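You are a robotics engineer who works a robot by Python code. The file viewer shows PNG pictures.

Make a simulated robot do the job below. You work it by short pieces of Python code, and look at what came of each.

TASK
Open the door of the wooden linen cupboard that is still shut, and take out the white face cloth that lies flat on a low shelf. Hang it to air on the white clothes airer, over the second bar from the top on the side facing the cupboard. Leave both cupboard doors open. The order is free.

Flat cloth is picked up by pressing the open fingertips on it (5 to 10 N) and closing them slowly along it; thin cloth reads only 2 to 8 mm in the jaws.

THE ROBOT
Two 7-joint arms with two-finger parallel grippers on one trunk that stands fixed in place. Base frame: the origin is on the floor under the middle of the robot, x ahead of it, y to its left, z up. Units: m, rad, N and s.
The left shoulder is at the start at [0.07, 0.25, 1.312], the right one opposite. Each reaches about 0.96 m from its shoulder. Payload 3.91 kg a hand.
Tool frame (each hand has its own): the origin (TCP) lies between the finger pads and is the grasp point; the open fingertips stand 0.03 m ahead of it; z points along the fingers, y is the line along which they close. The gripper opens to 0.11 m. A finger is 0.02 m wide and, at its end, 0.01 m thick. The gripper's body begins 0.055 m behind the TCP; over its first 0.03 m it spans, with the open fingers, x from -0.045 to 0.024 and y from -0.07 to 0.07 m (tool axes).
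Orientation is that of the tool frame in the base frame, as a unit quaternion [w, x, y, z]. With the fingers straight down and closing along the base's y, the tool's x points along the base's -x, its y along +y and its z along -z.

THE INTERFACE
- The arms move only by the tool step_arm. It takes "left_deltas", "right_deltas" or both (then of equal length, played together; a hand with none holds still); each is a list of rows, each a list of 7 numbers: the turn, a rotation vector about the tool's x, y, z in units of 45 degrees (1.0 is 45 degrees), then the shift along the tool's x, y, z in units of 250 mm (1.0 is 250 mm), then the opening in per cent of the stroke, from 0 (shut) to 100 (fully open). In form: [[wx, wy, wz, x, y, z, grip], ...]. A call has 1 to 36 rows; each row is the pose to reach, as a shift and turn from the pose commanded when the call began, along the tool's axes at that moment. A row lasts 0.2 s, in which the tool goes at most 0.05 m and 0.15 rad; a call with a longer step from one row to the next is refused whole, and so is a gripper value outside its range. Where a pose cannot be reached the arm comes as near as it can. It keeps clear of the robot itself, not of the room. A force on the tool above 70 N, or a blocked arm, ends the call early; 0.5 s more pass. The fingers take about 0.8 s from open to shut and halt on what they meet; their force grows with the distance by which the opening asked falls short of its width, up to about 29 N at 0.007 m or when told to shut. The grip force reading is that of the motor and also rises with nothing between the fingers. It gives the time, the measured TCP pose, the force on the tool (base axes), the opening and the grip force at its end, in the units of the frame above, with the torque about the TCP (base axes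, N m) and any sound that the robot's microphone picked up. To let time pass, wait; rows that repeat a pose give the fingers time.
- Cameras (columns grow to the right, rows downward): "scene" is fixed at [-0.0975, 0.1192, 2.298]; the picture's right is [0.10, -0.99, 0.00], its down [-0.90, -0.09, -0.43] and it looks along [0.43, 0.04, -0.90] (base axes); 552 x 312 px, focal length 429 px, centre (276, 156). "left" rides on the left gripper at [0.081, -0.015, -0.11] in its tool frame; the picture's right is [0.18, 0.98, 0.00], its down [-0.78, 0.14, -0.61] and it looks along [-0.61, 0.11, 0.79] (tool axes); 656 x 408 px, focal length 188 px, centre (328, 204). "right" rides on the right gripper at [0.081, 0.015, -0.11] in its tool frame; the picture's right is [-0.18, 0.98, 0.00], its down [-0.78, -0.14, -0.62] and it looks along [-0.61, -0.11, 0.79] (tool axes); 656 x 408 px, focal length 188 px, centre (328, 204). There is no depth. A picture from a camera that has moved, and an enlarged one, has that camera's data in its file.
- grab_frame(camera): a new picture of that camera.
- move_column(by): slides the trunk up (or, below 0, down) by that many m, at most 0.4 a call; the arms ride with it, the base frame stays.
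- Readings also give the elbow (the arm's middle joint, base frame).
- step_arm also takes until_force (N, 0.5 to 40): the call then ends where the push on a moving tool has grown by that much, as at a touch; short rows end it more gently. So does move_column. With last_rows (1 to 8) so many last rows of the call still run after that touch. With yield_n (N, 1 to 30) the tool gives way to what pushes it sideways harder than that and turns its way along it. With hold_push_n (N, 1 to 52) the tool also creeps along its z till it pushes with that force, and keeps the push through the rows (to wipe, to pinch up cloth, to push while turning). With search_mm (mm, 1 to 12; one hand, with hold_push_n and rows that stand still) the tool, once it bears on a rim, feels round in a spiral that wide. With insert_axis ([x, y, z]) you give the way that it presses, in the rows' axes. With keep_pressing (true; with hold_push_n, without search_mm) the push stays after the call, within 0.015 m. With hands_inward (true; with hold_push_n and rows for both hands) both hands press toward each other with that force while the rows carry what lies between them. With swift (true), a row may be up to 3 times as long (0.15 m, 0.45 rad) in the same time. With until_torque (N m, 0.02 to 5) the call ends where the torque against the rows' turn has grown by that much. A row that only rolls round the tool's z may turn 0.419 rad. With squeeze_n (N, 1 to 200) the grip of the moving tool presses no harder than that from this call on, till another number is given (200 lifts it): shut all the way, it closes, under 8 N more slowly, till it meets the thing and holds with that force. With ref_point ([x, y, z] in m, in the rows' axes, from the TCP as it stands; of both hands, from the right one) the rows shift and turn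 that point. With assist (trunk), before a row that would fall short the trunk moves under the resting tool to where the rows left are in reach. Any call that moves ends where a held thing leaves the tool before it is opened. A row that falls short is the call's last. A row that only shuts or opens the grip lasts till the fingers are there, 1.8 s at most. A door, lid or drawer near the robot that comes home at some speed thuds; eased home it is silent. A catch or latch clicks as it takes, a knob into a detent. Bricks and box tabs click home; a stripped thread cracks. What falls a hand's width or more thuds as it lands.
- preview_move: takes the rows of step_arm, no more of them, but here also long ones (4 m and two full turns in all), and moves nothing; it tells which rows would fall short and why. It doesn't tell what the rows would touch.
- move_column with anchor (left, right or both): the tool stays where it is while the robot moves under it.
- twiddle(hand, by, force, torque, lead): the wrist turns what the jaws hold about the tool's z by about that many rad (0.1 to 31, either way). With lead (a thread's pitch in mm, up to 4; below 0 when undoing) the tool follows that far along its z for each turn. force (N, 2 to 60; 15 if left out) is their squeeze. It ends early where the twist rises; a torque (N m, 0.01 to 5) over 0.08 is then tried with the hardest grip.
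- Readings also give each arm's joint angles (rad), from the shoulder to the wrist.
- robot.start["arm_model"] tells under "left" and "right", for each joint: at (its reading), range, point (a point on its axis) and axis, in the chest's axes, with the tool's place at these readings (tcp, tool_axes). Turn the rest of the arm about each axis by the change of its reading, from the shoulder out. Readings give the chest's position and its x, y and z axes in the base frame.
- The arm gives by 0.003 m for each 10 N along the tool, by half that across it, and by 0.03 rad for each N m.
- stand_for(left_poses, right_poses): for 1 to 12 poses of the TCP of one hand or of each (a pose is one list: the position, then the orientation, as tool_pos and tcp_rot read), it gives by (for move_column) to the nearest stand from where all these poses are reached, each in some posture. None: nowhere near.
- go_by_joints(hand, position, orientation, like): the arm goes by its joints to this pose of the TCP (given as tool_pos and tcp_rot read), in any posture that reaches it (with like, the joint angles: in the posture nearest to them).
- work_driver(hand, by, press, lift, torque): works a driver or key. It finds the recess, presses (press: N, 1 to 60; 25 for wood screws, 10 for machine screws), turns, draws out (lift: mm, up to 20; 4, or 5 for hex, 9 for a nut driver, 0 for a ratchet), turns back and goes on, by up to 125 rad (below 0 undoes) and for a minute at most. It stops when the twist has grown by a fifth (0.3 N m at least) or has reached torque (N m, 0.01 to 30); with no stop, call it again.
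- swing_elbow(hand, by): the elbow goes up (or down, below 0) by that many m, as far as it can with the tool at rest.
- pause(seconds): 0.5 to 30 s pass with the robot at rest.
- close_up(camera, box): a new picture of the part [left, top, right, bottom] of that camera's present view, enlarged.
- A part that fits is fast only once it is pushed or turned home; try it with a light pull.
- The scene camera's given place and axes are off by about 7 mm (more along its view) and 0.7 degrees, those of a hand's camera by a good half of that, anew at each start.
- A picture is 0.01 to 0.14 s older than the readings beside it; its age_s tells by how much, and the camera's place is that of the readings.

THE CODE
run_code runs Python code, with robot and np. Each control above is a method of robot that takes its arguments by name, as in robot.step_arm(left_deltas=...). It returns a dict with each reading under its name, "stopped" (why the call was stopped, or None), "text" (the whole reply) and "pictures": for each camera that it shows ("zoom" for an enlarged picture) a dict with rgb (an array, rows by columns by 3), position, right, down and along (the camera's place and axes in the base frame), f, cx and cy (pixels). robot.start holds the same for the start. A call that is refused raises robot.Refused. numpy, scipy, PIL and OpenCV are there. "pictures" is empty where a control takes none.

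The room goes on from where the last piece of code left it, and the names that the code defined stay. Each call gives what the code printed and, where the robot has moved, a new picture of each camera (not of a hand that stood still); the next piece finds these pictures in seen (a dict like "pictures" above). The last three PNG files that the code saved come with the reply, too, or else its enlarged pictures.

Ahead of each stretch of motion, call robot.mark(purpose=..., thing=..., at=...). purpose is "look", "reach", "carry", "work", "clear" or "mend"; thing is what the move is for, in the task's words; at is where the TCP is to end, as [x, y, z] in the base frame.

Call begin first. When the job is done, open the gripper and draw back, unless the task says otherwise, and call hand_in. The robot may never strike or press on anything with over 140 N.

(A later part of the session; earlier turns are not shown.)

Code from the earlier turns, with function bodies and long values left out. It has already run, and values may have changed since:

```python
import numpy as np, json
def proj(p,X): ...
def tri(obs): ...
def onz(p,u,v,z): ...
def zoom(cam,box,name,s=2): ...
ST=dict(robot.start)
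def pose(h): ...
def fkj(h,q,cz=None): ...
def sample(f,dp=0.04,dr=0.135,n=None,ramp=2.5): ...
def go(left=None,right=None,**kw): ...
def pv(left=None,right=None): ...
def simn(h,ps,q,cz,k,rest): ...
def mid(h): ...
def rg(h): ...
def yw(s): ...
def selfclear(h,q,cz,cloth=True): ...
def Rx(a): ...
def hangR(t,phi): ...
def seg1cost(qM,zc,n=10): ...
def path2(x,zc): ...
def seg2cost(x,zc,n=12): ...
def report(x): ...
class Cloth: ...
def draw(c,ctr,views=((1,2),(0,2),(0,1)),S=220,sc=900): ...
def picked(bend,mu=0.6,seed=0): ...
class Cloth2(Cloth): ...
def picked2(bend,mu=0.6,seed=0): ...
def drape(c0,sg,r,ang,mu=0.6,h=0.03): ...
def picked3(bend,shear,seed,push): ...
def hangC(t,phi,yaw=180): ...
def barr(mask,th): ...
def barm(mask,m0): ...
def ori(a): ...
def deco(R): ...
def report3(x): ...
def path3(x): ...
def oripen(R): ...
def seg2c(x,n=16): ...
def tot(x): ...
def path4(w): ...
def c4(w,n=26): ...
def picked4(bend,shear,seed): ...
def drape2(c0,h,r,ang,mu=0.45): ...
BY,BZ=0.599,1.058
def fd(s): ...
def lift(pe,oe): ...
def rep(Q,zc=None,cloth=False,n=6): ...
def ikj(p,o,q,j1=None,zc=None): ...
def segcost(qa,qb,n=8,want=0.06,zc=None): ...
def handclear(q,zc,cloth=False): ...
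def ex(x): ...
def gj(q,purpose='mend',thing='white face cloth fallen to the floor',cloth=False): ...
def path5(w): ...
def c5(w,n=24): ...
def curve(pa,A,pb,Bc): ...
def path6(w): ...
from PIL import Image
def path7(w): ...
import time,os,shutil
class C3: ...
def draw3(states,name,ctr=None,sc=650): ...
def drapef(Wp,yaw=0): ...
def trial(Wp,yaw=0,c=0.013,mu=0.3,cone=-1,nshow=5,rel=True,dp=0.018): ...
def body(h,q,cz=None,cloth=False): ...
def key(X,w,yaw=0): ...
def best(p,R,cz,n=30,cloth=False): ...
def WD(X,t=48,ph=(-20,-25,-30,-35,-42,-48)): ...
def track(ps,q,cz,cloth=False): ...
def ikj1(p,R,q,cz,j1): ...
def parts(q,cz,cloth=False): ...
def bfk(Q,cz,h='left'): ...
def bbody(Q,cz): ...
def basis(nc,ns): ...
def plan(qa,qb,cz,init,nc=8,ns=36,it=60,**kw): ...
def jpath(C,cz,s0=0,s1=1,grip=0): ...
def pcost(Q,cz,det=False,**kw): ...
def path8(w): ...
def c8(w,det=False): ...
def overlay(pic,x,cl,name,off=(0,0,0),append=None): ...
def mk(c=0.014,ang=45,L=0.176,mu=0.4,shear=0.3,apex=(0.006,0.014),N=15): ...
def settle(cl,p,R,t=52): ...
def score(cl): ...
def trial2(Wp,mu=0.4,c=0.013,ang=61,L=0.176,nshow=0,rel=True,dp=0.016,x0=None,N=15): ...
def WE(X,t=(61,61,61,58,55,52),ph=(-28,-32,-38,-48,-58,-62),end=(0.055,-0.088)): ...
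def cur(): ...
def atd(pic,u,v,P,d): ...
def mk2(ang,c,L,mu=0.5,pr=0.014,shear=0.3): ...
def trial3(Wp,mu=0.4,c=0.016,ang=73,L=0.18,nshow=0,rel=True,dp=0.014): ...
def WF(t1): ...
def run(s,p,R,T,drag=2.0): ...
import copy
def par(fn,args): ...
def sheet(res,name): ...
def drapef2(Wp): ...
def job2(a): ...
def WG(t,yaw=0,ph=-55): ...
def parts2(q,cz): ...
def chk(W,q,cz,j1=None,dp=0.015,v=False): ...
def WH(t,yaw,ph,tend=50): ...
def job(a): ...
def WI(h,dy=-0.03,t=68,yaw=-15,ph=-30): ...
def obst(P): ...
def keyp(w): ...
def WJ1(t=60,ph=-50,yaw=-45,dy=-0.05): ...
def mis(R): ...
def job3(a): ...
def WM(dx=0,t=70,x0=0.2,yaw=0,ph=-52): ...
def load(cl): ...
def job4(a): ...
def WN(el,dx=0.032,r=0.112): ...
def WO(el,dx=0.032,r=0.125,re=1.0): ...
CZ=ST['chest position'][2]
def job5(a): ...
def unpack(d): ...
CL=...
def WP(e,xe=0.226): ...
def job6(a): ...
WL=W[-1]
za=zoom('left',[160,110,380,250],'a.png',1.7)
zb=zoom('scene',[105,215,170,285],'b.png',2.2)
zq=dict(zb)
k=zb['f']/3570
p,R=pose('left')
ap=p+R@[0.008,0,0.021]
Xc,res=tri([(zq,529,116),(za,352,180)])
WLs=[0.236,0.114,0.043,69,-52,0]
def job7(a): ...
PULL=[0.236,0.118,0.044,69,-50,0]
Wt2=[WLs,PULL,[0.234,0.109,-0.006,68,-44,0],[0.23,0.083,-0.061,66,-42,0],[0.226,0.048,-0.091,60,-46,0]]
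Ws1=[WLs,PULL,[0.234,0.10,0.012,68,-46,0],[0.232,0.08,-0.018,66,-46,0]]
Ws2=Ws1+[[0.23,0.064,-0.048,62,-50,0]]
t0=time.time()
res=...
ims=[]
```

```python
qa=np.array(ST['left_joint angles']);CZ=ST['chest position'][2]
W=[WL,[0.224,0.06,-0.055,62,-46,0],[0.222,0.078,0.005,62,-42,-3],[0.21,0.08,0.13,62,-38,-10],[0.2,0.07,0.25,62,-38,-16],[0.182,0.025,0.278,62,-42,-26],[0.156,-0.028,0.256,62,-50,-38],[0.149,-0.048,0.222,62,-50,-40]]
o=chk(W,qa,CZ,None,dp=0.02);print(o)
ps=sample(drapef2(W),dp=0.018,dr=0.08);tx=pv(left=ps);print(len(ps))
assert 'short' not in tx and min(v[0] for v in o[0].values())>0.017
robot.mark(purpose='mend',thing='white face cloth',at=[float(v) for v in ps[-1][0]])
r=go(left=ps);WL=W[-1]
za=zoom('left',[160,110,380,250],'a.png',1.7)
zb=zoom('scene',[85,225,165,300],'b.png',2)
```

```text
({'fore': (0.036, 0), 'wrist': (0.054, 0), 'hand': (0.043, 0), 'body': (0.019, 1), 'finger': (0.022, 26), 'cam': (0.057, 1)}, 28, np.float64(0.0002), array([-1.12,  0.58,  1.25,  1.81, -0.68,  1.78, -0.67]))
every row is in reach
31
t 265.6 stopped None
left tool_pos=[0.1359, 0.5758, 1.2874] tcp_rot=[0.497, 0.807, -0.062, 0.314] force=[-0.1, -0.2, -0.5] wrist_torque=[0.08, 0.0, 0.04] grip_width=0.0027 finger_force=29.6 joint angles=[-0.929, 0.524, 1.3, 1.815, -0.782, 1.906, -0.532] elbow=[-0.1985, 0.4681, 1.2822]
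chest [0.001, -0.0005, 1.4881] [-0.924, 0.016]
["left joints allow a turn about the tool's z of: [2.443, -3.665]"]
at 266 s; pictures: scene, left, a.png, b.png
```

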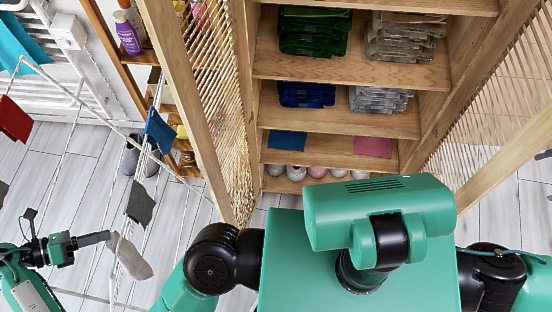

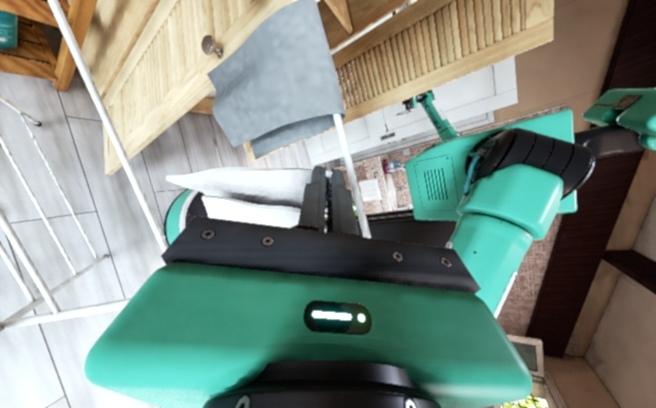

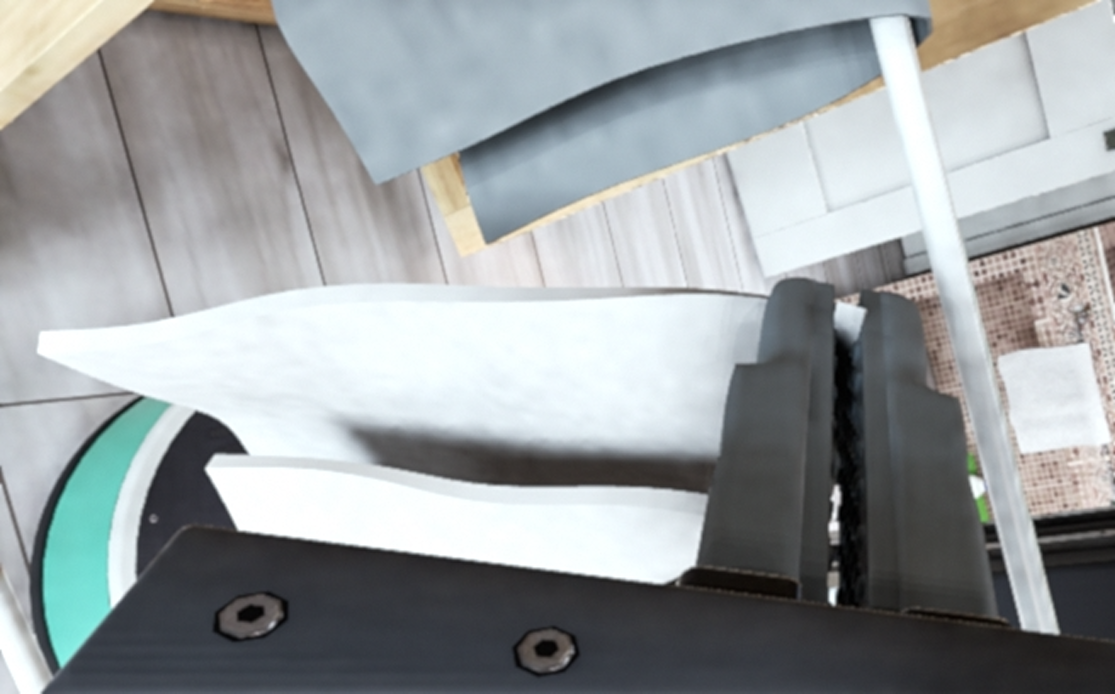

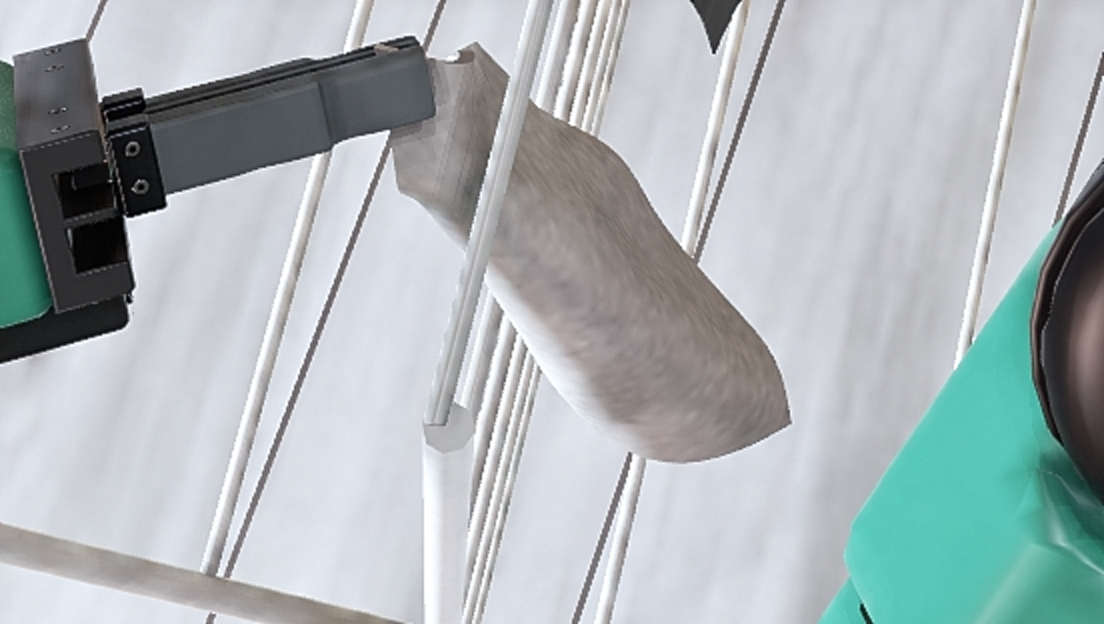

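```python
time.sleep(2)
za=zoom('left',[150,110,370,250],'a.png',1.7)
zb=zoom('scene',[85,225,165,300],'b.png',2)
zq=dict(zb);k=zb['f']/3570;zq['cx']=zb['cx']-15*k;zq['cy']=zb['cy']+49*k
p,R=pose('left');ap=p+R@[0.008,0,0.021];print(ap)
s=za['f']/188;print(s)
for u,v in((38+10*s,345),(208+10*s,465)):print([atd(za,u,v,ap,d).round(3) for d in(0.165,0.175)])
print('tail',atd(zq,790,421,ap,0.245))
```

```text
[0.152 0.56  1.285]
4.941755319148936
[array([0.19 , 0.602, 1.131]), array([0.192, 0.598, 1.119])]
[array([0.159, 0.577, 1.121]), array([0.159, 0.572, 1.111])]
tail [0.099 0.484 1.059]
at 267 s; pictures: a.png, b.png
```

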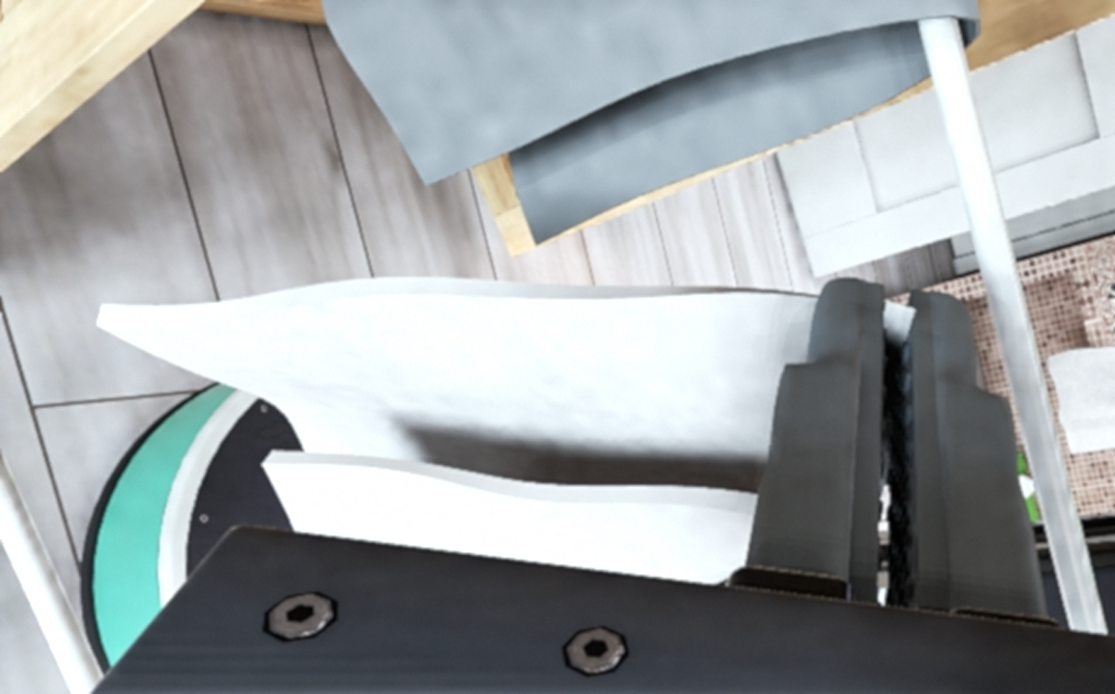

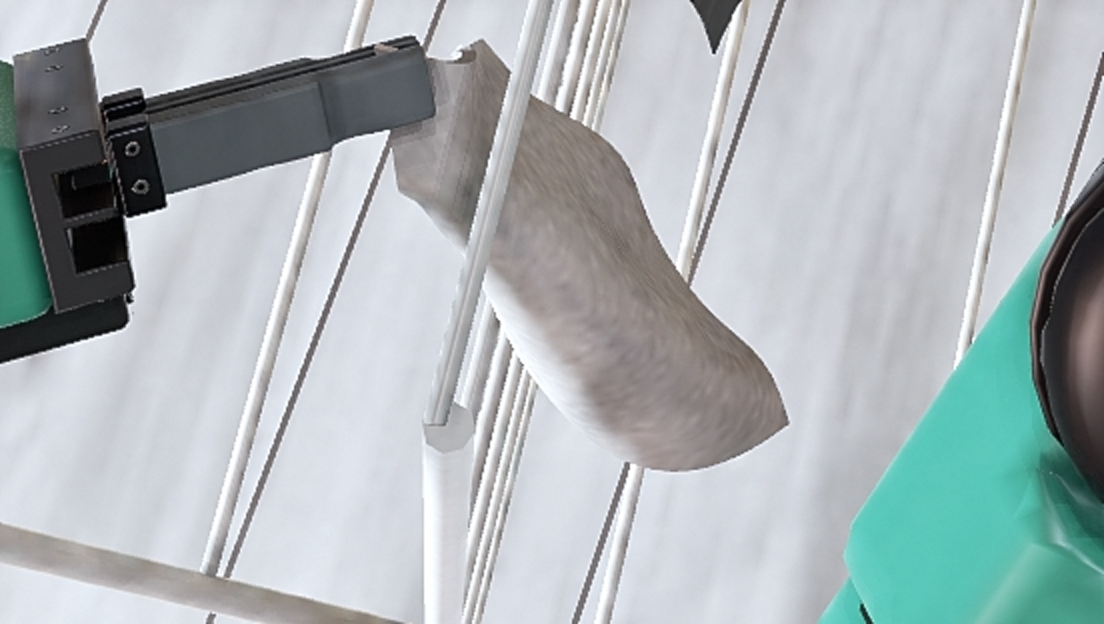

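```python
qa=np.array(ST['left_joint angles'])
WS2=[0.175,-0.036,0.07,64,-42,-28]
W=[WL,[0.149,-0.064,0.187,62,-50,-43],[0.15,-0.066,0.15,62,-50,-43],[0.156,-0.054,0.105,62,-48,-39],WS2]
o=chk(W,qa,CZ,None,dp=0.012);print(o)
ps=sample(drapef2(W),dp=0.012,dr=0.07);tx=pv(left=ps);print(len(ps))
assert 'short' not in tx and min(v[0] for v in o[0].values())>0.014
robot.mark(purpose='mend',thing='white face cloth',at=[float(v) for v in ps[-1][0]])
r=go(left=ps);WL=W[-1]
za=zoom('left',[160,90,410,250],'a.png',1.7)
zb=zoom('scene',[85,205,185,290],'b.png',2)
```

```text
({'fore': (0.056, 15), 'wrist': (0.092, 16), 'hand': (0.06, 16), 'body': (0.015, 14), 'finger': (0.018, 2), 'cam': (0.117, 7)}, 17, np.float64(0.0002), array([-0.75,  0.36,  1.12,  1.67, -1.09,  1.73, -0.84]))
every row is in reach
17
t 270.5 stopped None
left tool_pos=[0.1553, 0.584, 1.1368] tcp_rot=[0.415, 0.816, -0.009, 0.404] force=[0.4, -0.1, 0.2] wrist_torque=[-0.04, 0.0, 0.0] grip_width=0.0027 finger_force=29.1 joint angles=[-0.817, 0.386, 1.08, 1.667, -1.044, 1.676, -0.876] elbow=[-0.1888, 0.4189, 1.2331]
chest [0.0009, -0.0009, 1.4882] [-0.924, 0.016]
["left joints allow a turn about the tool's z of: [2.269, -4.014]"]
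at 271 s; pictures: scene, left, a.png, b.png
```

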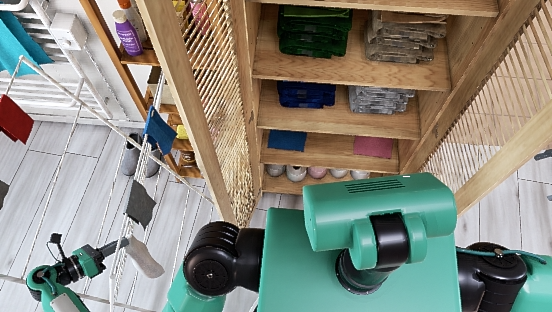

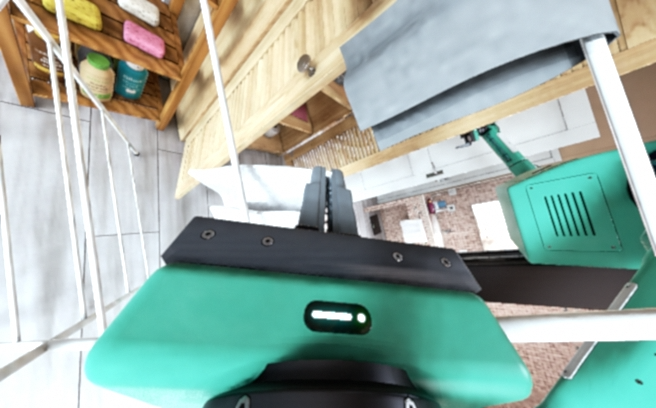

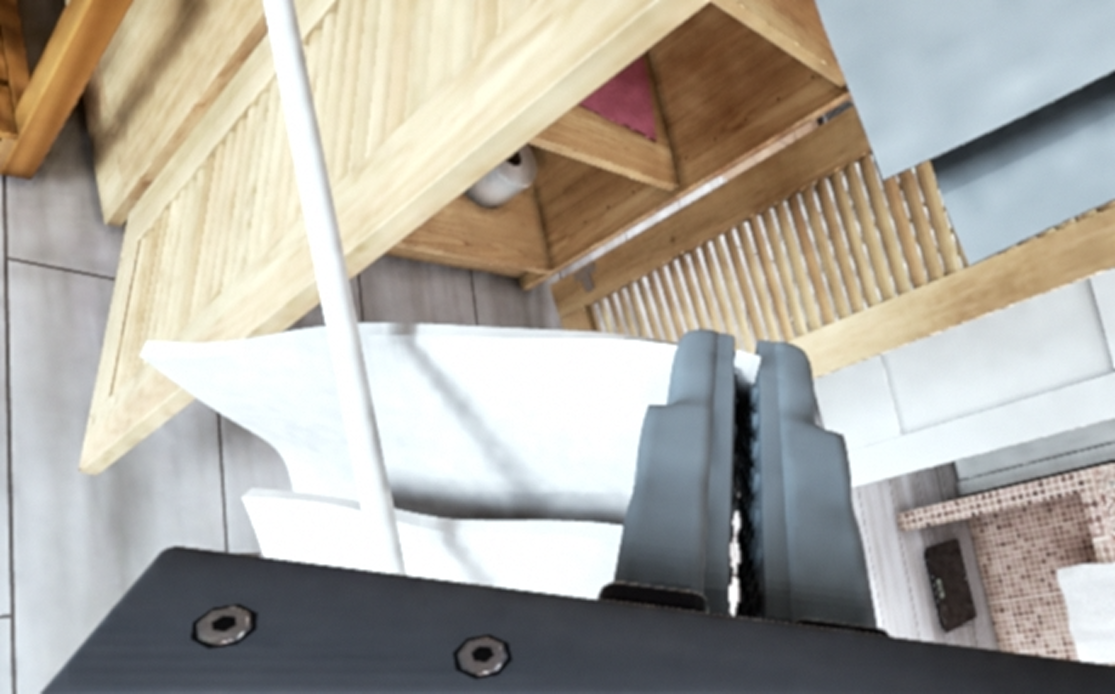

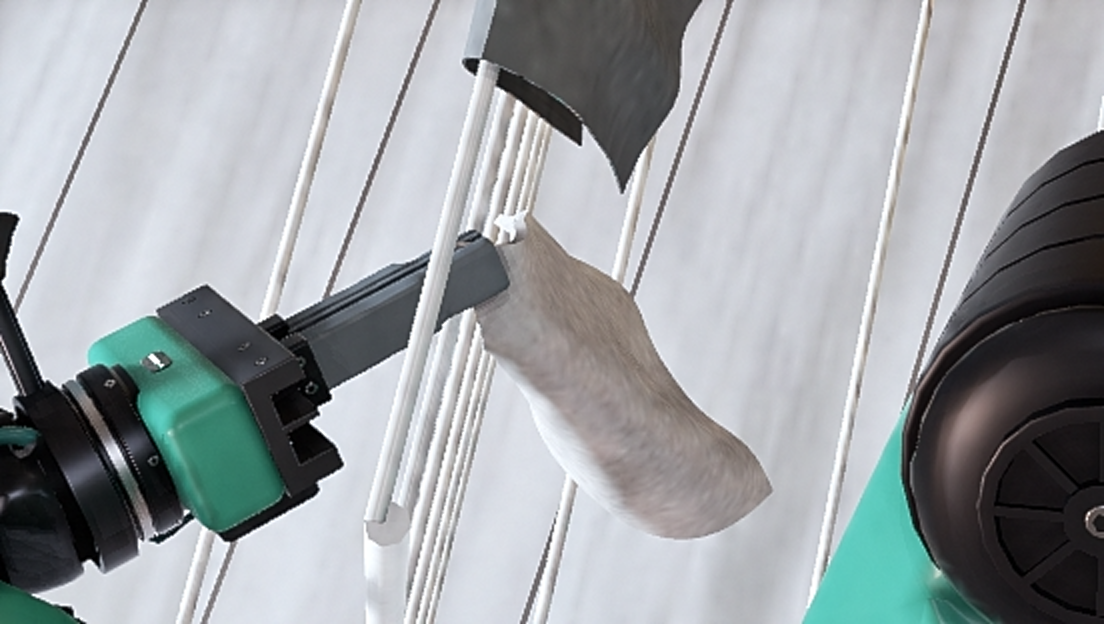

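```python
qa=np.array(ST['left_joint angles']);x0=0.187
W=[WL,[x0-0.003,-0.016,0.042,66,-50,-12],[x0,0.003,0.027,68,-52,-4],[x0+0.018,0.026,0.017,70,-52,0],[x0+0.038,0.045,0.005,70,-52,0]]
o=chk(W,qa,CZ,None,dp=0.01);print(o)
ps=sample(drapef2(W),dp=0.007,dr=0.05);tx=pv(left=ps);print(len(ps))
assert 'short' not in tx and min(v[0] for v in o[0].values())>0.008
robot.mark(purpose='carry',thing='white face cloth',at=[float(v) for v in ps[-1][0]])
r=go(left=ps,until_force=5);WL=W[-1];print([l for l in r['text'].split('\n') if 'stop' in l or 'sound' in l])
time.sleep(1)
za=zoom('left',[260,130,400,240],'a.png',1.7)
zb=zoom('scene',[108,205,165,275],'b.png',2.2)
```

```text
({'fore': (0.034, 14), 'wrist': (0.051, 9), 'hand': (0.027, 7), 'body': (0.005, 6), 'finger': (0.01, 6), 'cam': (0.092, 14)}, 15, np.float64(0.0002), array([-0.63,  0.29,  1.08,  1.49, -1.07,  1.32, -0.72]))
every row is in reach
22
Traceback (most recent call last):
  File "code158", line 5, in <module>
    assert 'short' not in tx and min(v[0] for v in o[0].values())>0.008
           ^^^^^^^^^^^^^^^^^^^^^^^^^^^^^^^^^^^^^^^^^^^^^^^^^^^^^^^^^^^^
AssertionError
at 273 s; pictures: scene
```

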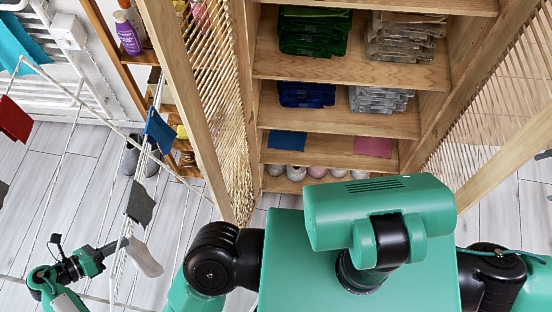

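```python
x0=0.196
W=[WL,[x0-0.003,-0.016,0.042,66,-50,-12],[x0,0.003,0.027,68,-52,-4],[x0+0.02,0.026,0.017,70,-52,0],[x0+0.04,0.045,0.005,70,-52,0]]
o=chk(W,qa,CZ,None,dp=0.01);print(o)
ps=sample(drapef2(W),dp=0.007,dr=0.05);tx=pv(left=ps);print(len(ps))
assert 'short' not in tx and min(v[0] for v in o[0].values())>0.008
robot.mark(purpose='carry',thing='white face cloth',at=[float(v) for v in ps[-1][0]])
r=go(left=ps,until_force=5);WL=W[-1];print([l for l in r['text'].split('\n') if 'stop' in l or 'sound' in l])
time.sleep(1)
za=zoom('left',[260,130,400,240],'a.png',1.7)
zb=zoom('scene',[108,205,165,275],'b.png',2.2)
```

```text
({'fore': (0.026, 14), 'wrist': (0.046, 9), 'hand': (0.026, 7), 'body': (0.012, 6), 'finger': (0.01, 6), 'cam': (0.092, 14)}, 15, np.float64(0.0002), array([-0.62,  0.29,  1.06,  1.49, -1.08,  1.3 , -0.71]))
every row is in reach
22
t 278.5 stopped None
left tool_pos=[0.2078, 0.6504, 1.0687] tcp_rot=[0.354, 0.739, 0.252, 0.515] force=[-0.5, -0.6, 0.6] wrist_torque=[-0.01, -0.05, -0.05] grip_width=0.0029 finger_force=28.7 joint angles=[-0.628, 0.291, 1.061, 1.497, -1.075, 1.293, -0.726] elbow=[-0.1437, 0.3816, 1.1782]
chest [0.0013, -0.0009, 1.4881] [-0.924, 0.016]
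["left joints allow a turn about the tool's z of: [2.269, -4.363]"]
[]
at 280 s; pictures: scene, left, a.png, b.png
```

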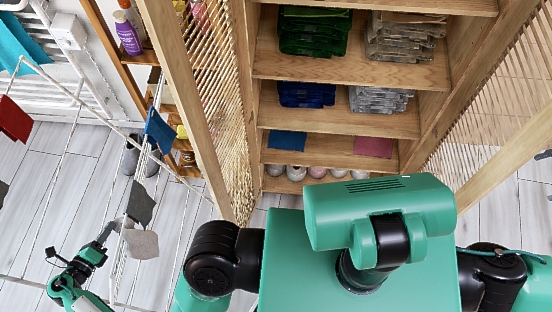

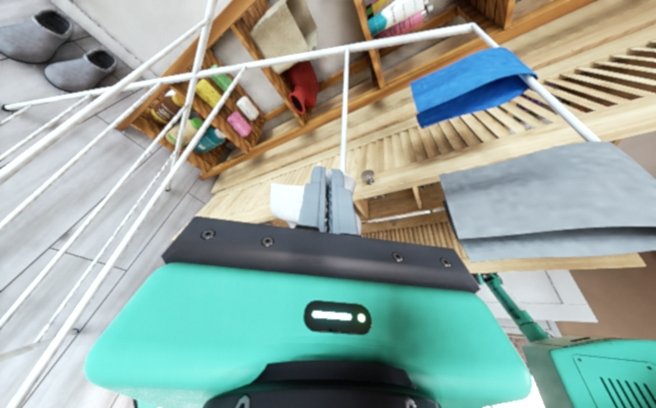

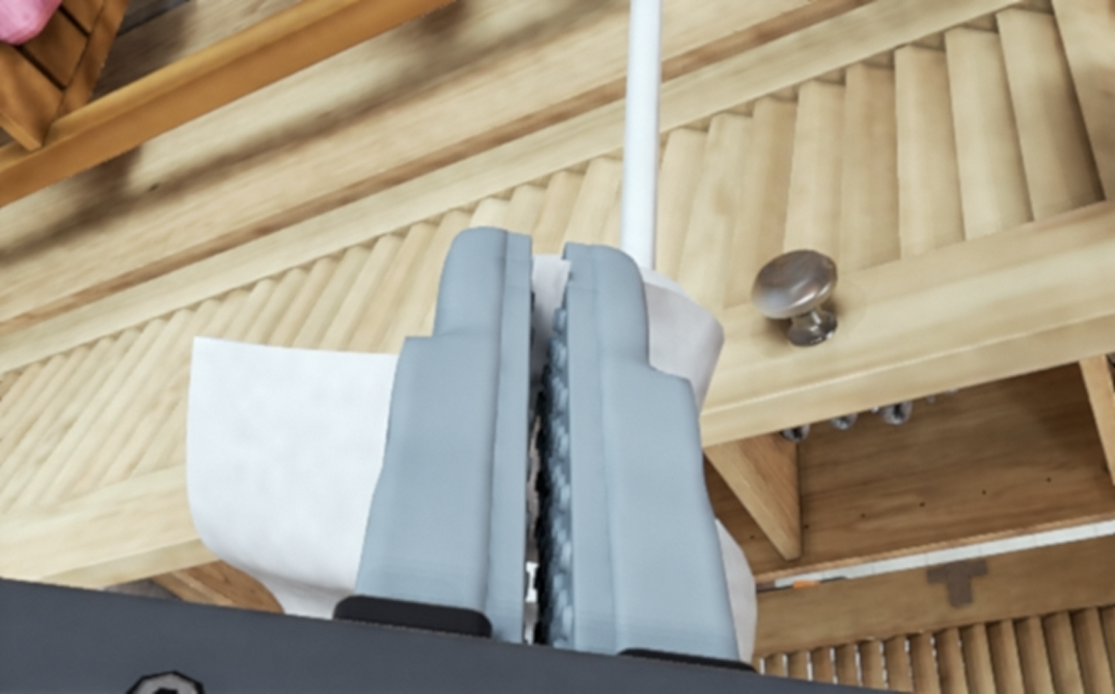

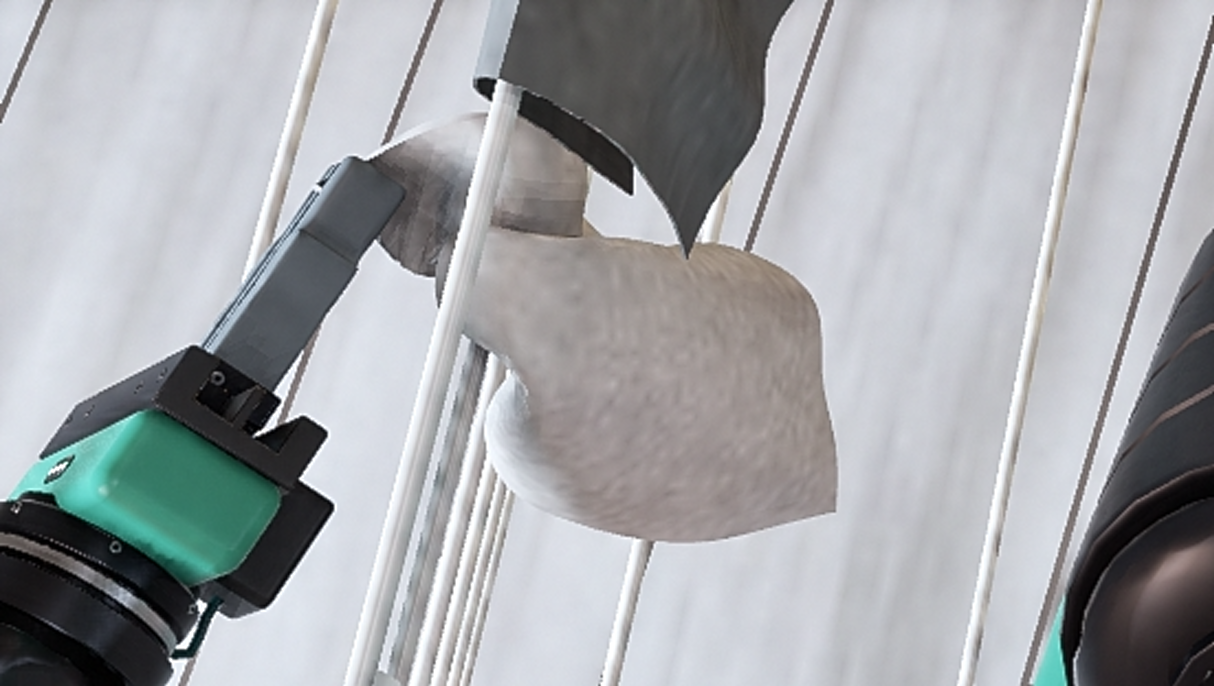

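```python
qa=np.array(ST['left_joint angles'])
W=[WL,[0.229,0.062,0.011,70,-54,0],[0.226,0.08,0.018,70,-56,0]]
o=chk(W,qa,CZ,None,dp=0.01);print(o)
ps=sample(drapef2(W),dp=0.006,dr=0.05);tx=pv(left=ps);print(len(ps))
assert 'short' not in tx and min(v[0] for v in o[0].values())>0.015
robot.mark(purpose='carry',thing='white face cloth',at=[float(v) for v in ps[-1][0]])
r=go(left=ps,until_force=5);WL=W[-1];print([l for l in r['text'].split('\n') if 'stop' in l or 'sound' in l])
time.sleep(1)
za=zoom('left',[250,130,400,240],'a.png',1.7)
zb=zoom('scene',[100,200,165,275],'b.png',2.2)
```

```text
({'fore': (0.028, 0), 'wrist': (0.056, 0), 'hand': (0.049, 0), 'body': (0.025, 0), 'finger': (0.031, 0), 'cam': (0.067, 6)}, 7, np.float64(0.0002), array([-0.62,  0.38,  1.09,  1.39, -1.02,  1.36, -0.67]))
every row is in reach
10
t 284.3 stopped None
left tool_pos=[0.1982, 0.6911, 1.0815] tcp_rot=[0.387, 0.723, 0.265, 0.507] force=[-0.3, -0.1, -0.7] wrist_torque=[0.05, -0.02, -0.04] grip_width=0.0029 finger_force=29.1 joint angles=[-0.613, 0.38, 1.1, 1.367, -1.018, 1.386, -0.682] elbow=[-0.1332, 0.4163, 1.1839]
chest [0.0011, -0.0007, 1.4884] [-0.924, 0.016]
["left joints allow a turn about the tool's z of: [2.443, -4.189]"]
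[]
at 286 s; pictures: scene, left, a.png, b.png
```

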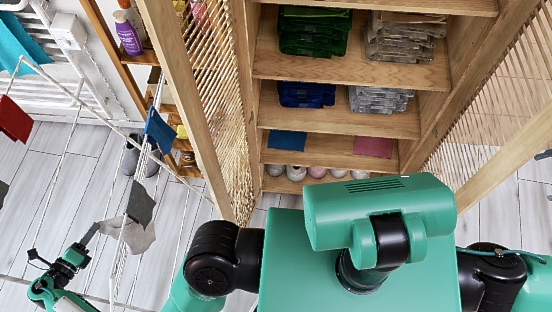

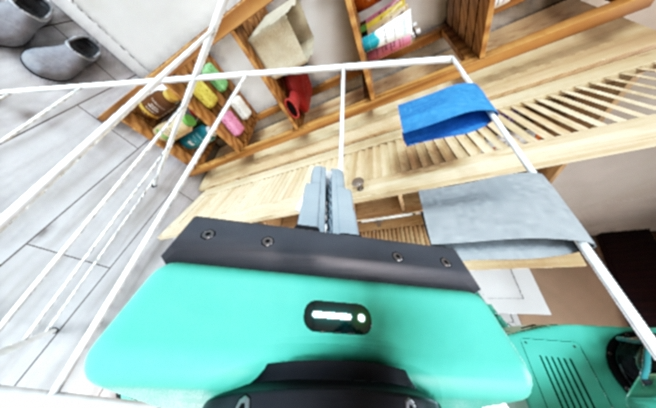

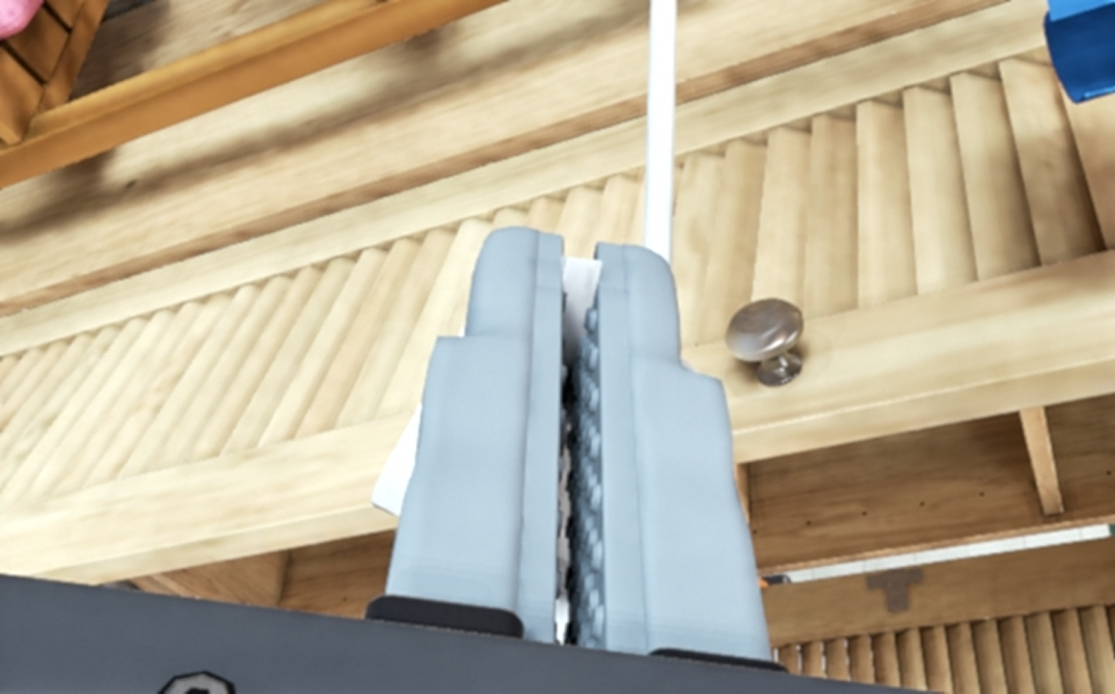

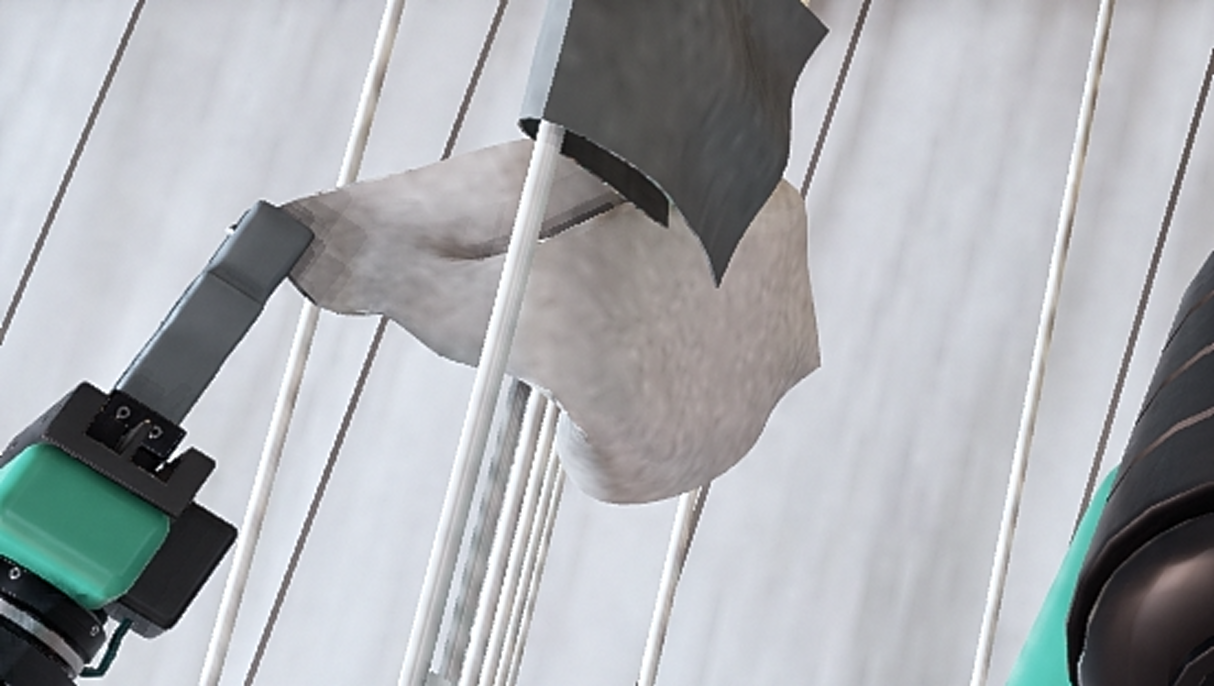

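```python
def job8(a):
    mu,c,ang,N,o0,o1,off=a;cl=mk(ang=ang,L=0.177,c=c,mu=mu,apex=(0.007,0.022),N=N);cl.pin=np.where(cl.uv.sum(1)<1.1*cl.h)[0];S=[]
    w0=[0.15,0,0.275]+list(o0);p,R=keyp(w0);loc=cl.loc
    cl.loc=np.c_[0.004-cl.uv[:,0],0*cl.uv[:,0],0.012+cl.uv[:,1]];cl.init(p,hangC(45,0,0),-1);cl.loc=loc;cl.run(p,hangC(ang-10,0,0),0.4,drag=8);cl.run(p,R,0.6,drag=8);cl.run(p,R,0.7,drag=8)
    tl=cl.x[-1].copy();sc=(cl.x[N-1]+cl.x[N*(N-1)])/2;az=np.degrees(np.arctan2(*(sc-tl)[[1,0]]));dy=BY+off-tl[1];xt=tl[0];Lr=np.linalg.norm(tl-(p+0.03*R[:,2]))-0.012;a0=np.arccos((0.15-xt)/Lr)
    W=[[0.15,dy,0.275]+list(o0)]
    for s in np.linspace(0,1,6):
        an=a0+(0.13-a0)*s;W.append([xt+Lr*np.cos(an),dy*max(0,1-2*s)+0.004*s,Lr*np.sin(an)]+list(np.array(o0)*(1-s)+np.array(o1)*s))
    ps=sample(drapef2(W),dp=0.016,dr=0.08);cl.run(ps[0][0],ps[0][1],0.6,drag=8);idx=set(np.linspace(0,len(ps)-1,6).astype(int)[1:])
    for i,(p,R,g) in enumerate(ps):
        cl.run(p,R,0.2)
        if i in idx:S.append((cl.x.copy(),cl.T))
    cl.run(p,R,0.3);sh=cl.share();cl.held=False;cl.run(p,R,0.8);S.append((cl.x.copy(),cl.T))
    return S,(a,'az',round(az),round(sh,2),round(cl.share(),2),float(np.ptp(cl.x[:,0]).round(3)),round(float((cl.x[:,2]@cl.m)/cl.m.sum()-BZ),3))
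X=0.22
oA=(62,-50,-43);oB=(45,-50,-55);oE=(50,-50,-20)
t0=time.time();res=par(job8,[(1.0,0.016,72,13,oA,oE,0),(1.0,0.02,72,13,oA,oE,0),(1.0,0.016,72,13,oB,oE,0),(1.0,0.02,72,13,oB,oE,0)]);sheet(res,'a.png');print(time.time()-t0)
```

```text
((1.0, 0.016, 72, 13, (62, -50, -43), (50, -50, -20), 0), 'az', 23, 0.42, 0.38, 0.244, -0.031)
((1.0, 0.02, 72, 13, (62, -50, -43), (50, -50, -20), 0), 'az', 25, 0.31, 0.21, 0.227, -1.146)
((1.0, 0.016, 72, 13, (45, -50, -55), (50, -50, -20), 0), 'az', -25, 0.41, 0.38, 0.246, -0.031)
((1.0, 0.02, 72, 13, (45, -50, -55), (50, -50, -20), 0), 'az', -21, 0.37, 0.59, 0.248, -0.696)
42.36378884315491
at 286 s; pictures: a.png
```

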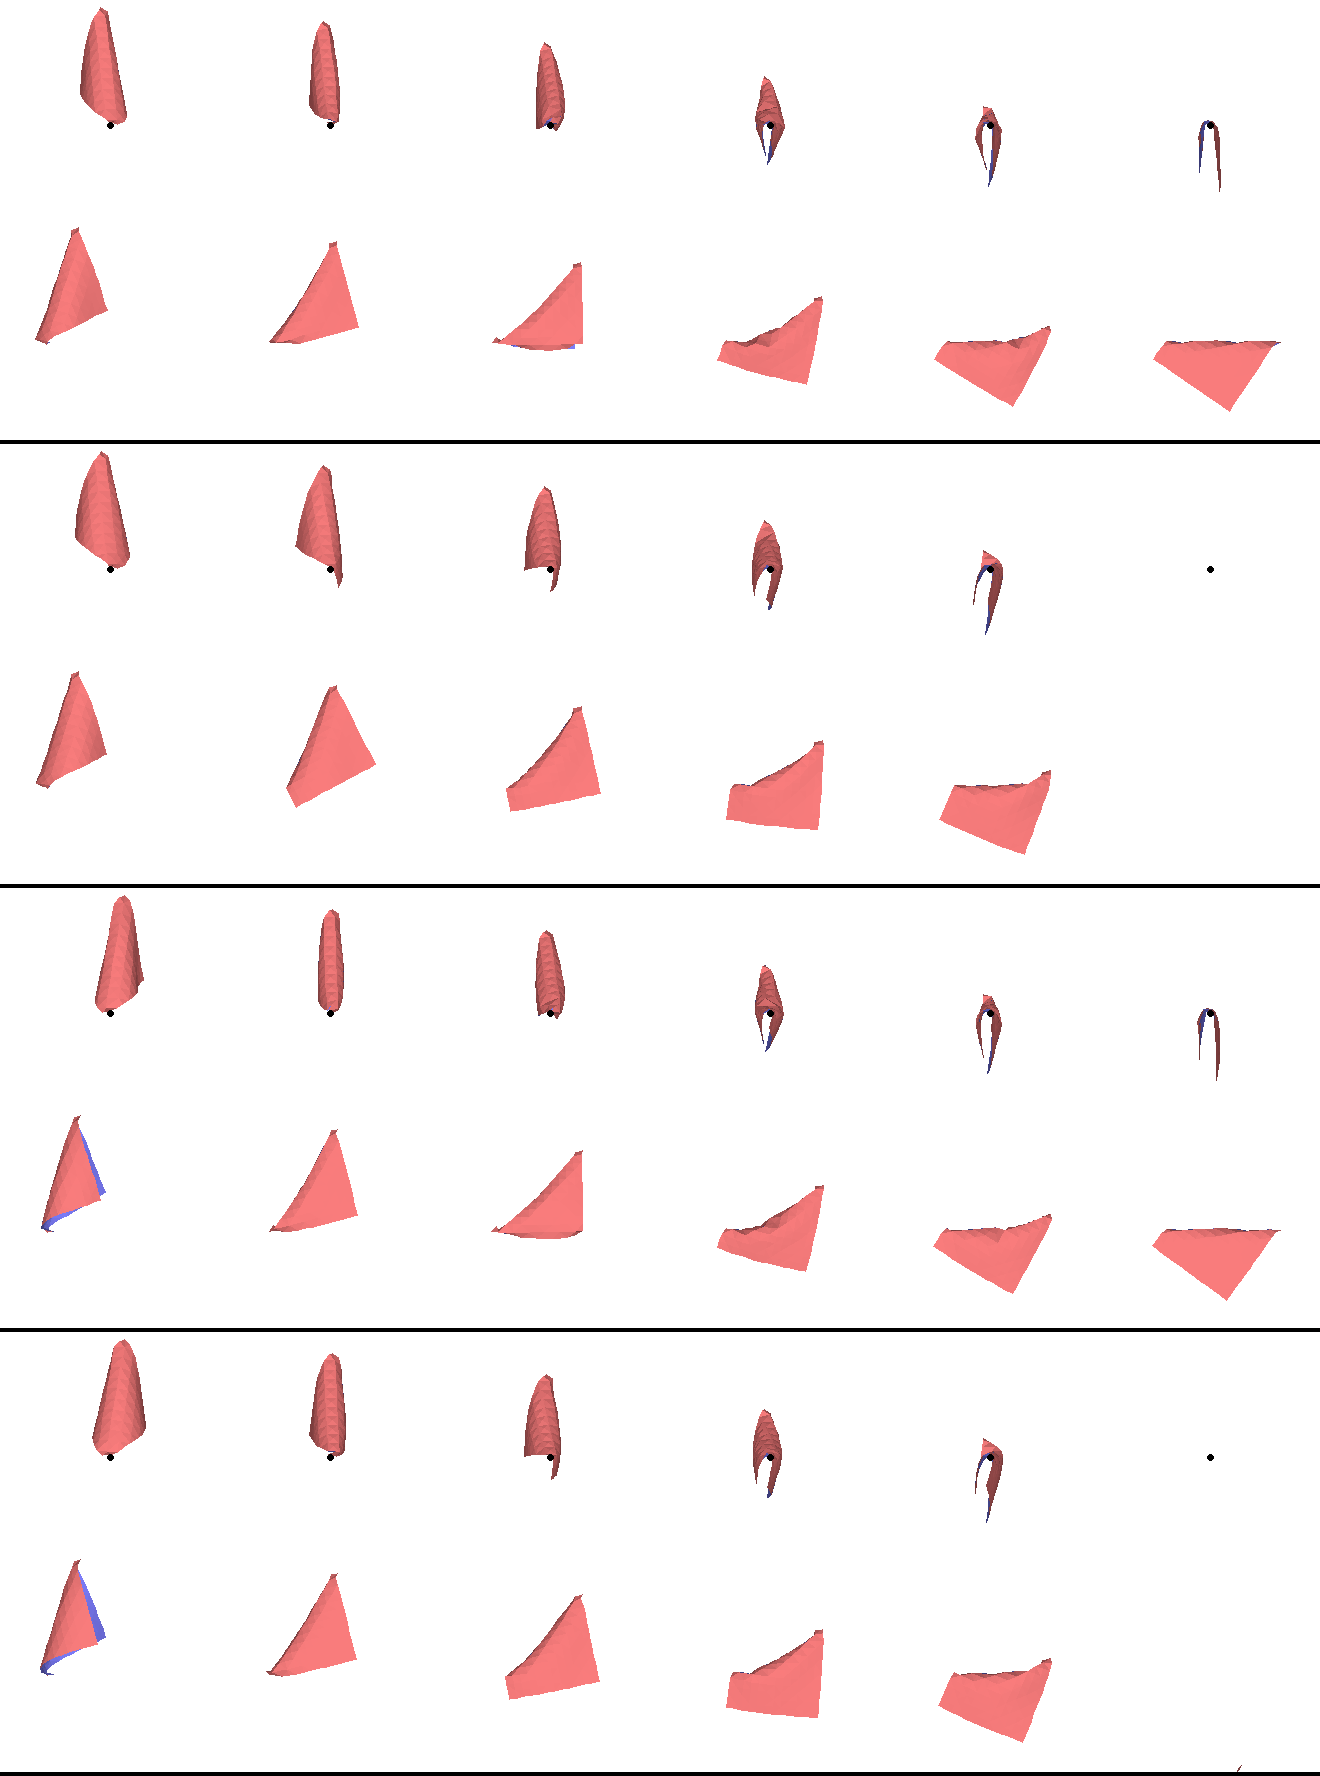

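```python
qa=np.array(ST['left_joint angles']);CZ=ST['chest position'][2]
for Xk in(0.29,0.32,0.35):
  for tp in([0.0,0.10],[0.01,0.04],[0.04,-0.025]):
    out=[]
    for t in(30,45,60):
      for ph in(-35,-55,-75):
        for yaw in(0,-20,-40):
            p,R=keyp([Xk]+tp+[t,ph,yaw]);q=ikj1(p,R,qa,CZ,-0.95)
            if np.linalg.norm(fkj('left',q,CZ)[0]-p)>0.002:continue
            o=parts2(q,CZ);o['upper']=round(float(parts(q,CZ)['upper']),3);out.append((min(v for k,v in o.items() if k!='finger'),t,ph,yaw,o,q.round(2)))
    out.sort(key=lambda a:-a[0]);print(Xk,tp);[print('   ',*o) for o in out[:2]]
```

```text
0.29 [0.0, 0.1]
    0.077 60 -35 -40 {'fore': 0.083, 'wrist': 0.115, 'hand': 0.144, 'body': 0.082, 'finger': 0.053, 'cam': 0.158, 'upper': 0.077} [-0.95  0.91  0.82  1.52 -0.77  1.45 -1.09]
    0.075 30 -55 -40 {'fore': 0.106, 'wrist': 0.093, 'hand': 0.154, 'body': 0.098, 'finger': 0.053, 'cam': 0.147, 'upper': 0.075} [-0.95  1.33  0.55  1.33 -0.73  1.73 -0.96]
0.29 [0.01, 0.04]
    0.081 45 -55 -40 {'fore': 0.094, 'wrist': 0.081, 'hand': 0.098, 'body': 0.087, 'finger': 0.027, 'cam': 0.132, 'upper': 0.09} [-0.95  1.45  0.11  1.19 -0.25  1.52 -1.32]
    0.073 30 -55 0 {'fore': 0.078, 'wrist': 0.117, 'hand': 0.129, 'body': 0.079, 'finger': 0.027, 'cam': 0.127, 'upper': 0.073} [-0.95  0.93  0.7   1.47 -0.81  1.31 -0.61]
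0.29 [0.04, -0.025]
    0.062 30 -35 -20 {'fore': 0.094, 'wrist': 0.095, 'hand': 0.097, 'body': 0.071, 'finger': 0.031, 'cam': 0.123, 'upper': 0.062} [-0.95  1.16  0.47  1.34 -0.85  1.21 -1.05]
    0.056 45 -35 -20 {'fore': 0.085, 'wrist': 0.072, 'hand': 0.086, 'body': 0.056, 'finger': 0.032, 'cam': 0.111, 'upper': 0.064} [-0.95  1.04  0.5   1.34 -0.7   1.14 -1.19]
0.32 [0.0, 0.1]
    0.093 30 -55 -40 {'fore': 0.106, 'wrist': 0.093, 'hand': 0.154, 'body': 0.1, 'finger': 0.057, 'cam': 0.143, 'upper': 0.095} [-0.95  1.46  0.41  1.28 -0.58  1.66 -1.03]
    0.093 30 -75 -20 {'fore': 0.106, 'wrist': 0.093, 'hand': 0.122, 'body': 0.103, 'finger': 0.057, 'cam': 0.132, 'upper': 0.102} [-0.95  1.53  0.09  1.18 -0.05  1.67 -0.99]
0.32 [0.01, 0.04]
    0.077 30 -55 -20 {'fore': 0.117, 'wrist': 0.105, 'hand': 0.116, 'body': 0.098, 'finger': 0.028, 'cam': 0.133, 'upper': 0.077} [-0.95  1.36  0.32  1.26 -0.46  1.41 -0.99]
    0.073 30 -35 -40 {'fore': 0.111, 'wrist': 0.12, 'hand': 0.142, 'body': 0.079, 'finger': 0.033, 'cam': 0.127, 'upper': 0.073} [-0.95  1.3   0.52  1.41 -0.89  1.4  -1.1 ]
0.32 [0.04, -0.025]
    0.071 30 -35 -20 {'fore': 0.108, 'wrist': 0.095, 'hand': 0.097, 'body': 0.071, 'finger': 0.031, 'cam': 0.123, 'upper': 0.071} [-0.95  1.31  0.32  1.3  -0.65  1.12 -1.12]
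    0.056 45 -35 -20 {'fore': 0.085, 'wrist': 0.072, 'hand': 0.086, 'body': 0.056, 'finger': 0.032, 'cam': 0.111, 'upper': 0.061} [-0.95  1.17  0.37  1.31 -0.52  1.06 -1.26]
0.35 [0.0, 0.1]
    0.089 45 -55 -40 {'fore': 0.102, 'wrist': 0.089, 'hand': 0.152, 'body': 0.107, 'finger': 0.064, 'cam': 0.167, 'upper': 0.089} [-0.95  1.43  0.38  1.26 -0.37  1.54 -1.08]
    0.072 30 -35 -40 {'fore': 0.116, 'wrist': 0.13, 'hand': 0.135, 'body': 0.072, 'finger': 0.064, 'cam': 0.114, 'upper': 0.075} [-0.95  1.31  0.68  1.47 -0.93  1.49 -0.95]
0.35 [0.01, 0.04]
    0.082 30 -35 -40 {'fore': 0.128, 'wrist': 0.12, 'hand': 0.145, 'body': 0.082, 'finger': 0.033, 'cam': 0.124, 'upper': 0.092} [-0.95  1.45  0.39  1.35 -0.73  1.32 -1.17]
    0.075 45 -35 -40 {'fore': 0.114, 'wrist': 0.114, 'hand': 0.134, 'body': 0.089, 'finger': 0.03, 'cam': 0.153, 'upper': 0.075} [-0.95  1.33  0.41  1.33 -0.57  1.28 -1.28]
0.35 [0.04, -0.025]
    0.056 45 -35 -20 {'fore': 0.085, 'wrist': 0.072, 'hand': 0.086, 'body': 0.056, 'finger': 0.032, 'cam': 0.111, 'upper': 0.077} [-0.95  1.37  0.14  1.28 -0.17  0.99 -1.44]
    0.052 30 -35 0 {'fore': 0.087, 'wrist': 0.112, 'hand': 0.105, 'body': 0.052, 'finger': 0.033, 'cam': 0.118, 'upper': 0.062} [-0.95  1.16  0.45  1.43 -0.81  0.9  -0.77]
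at 286 s; pictures: none, as the robot has not moved
```

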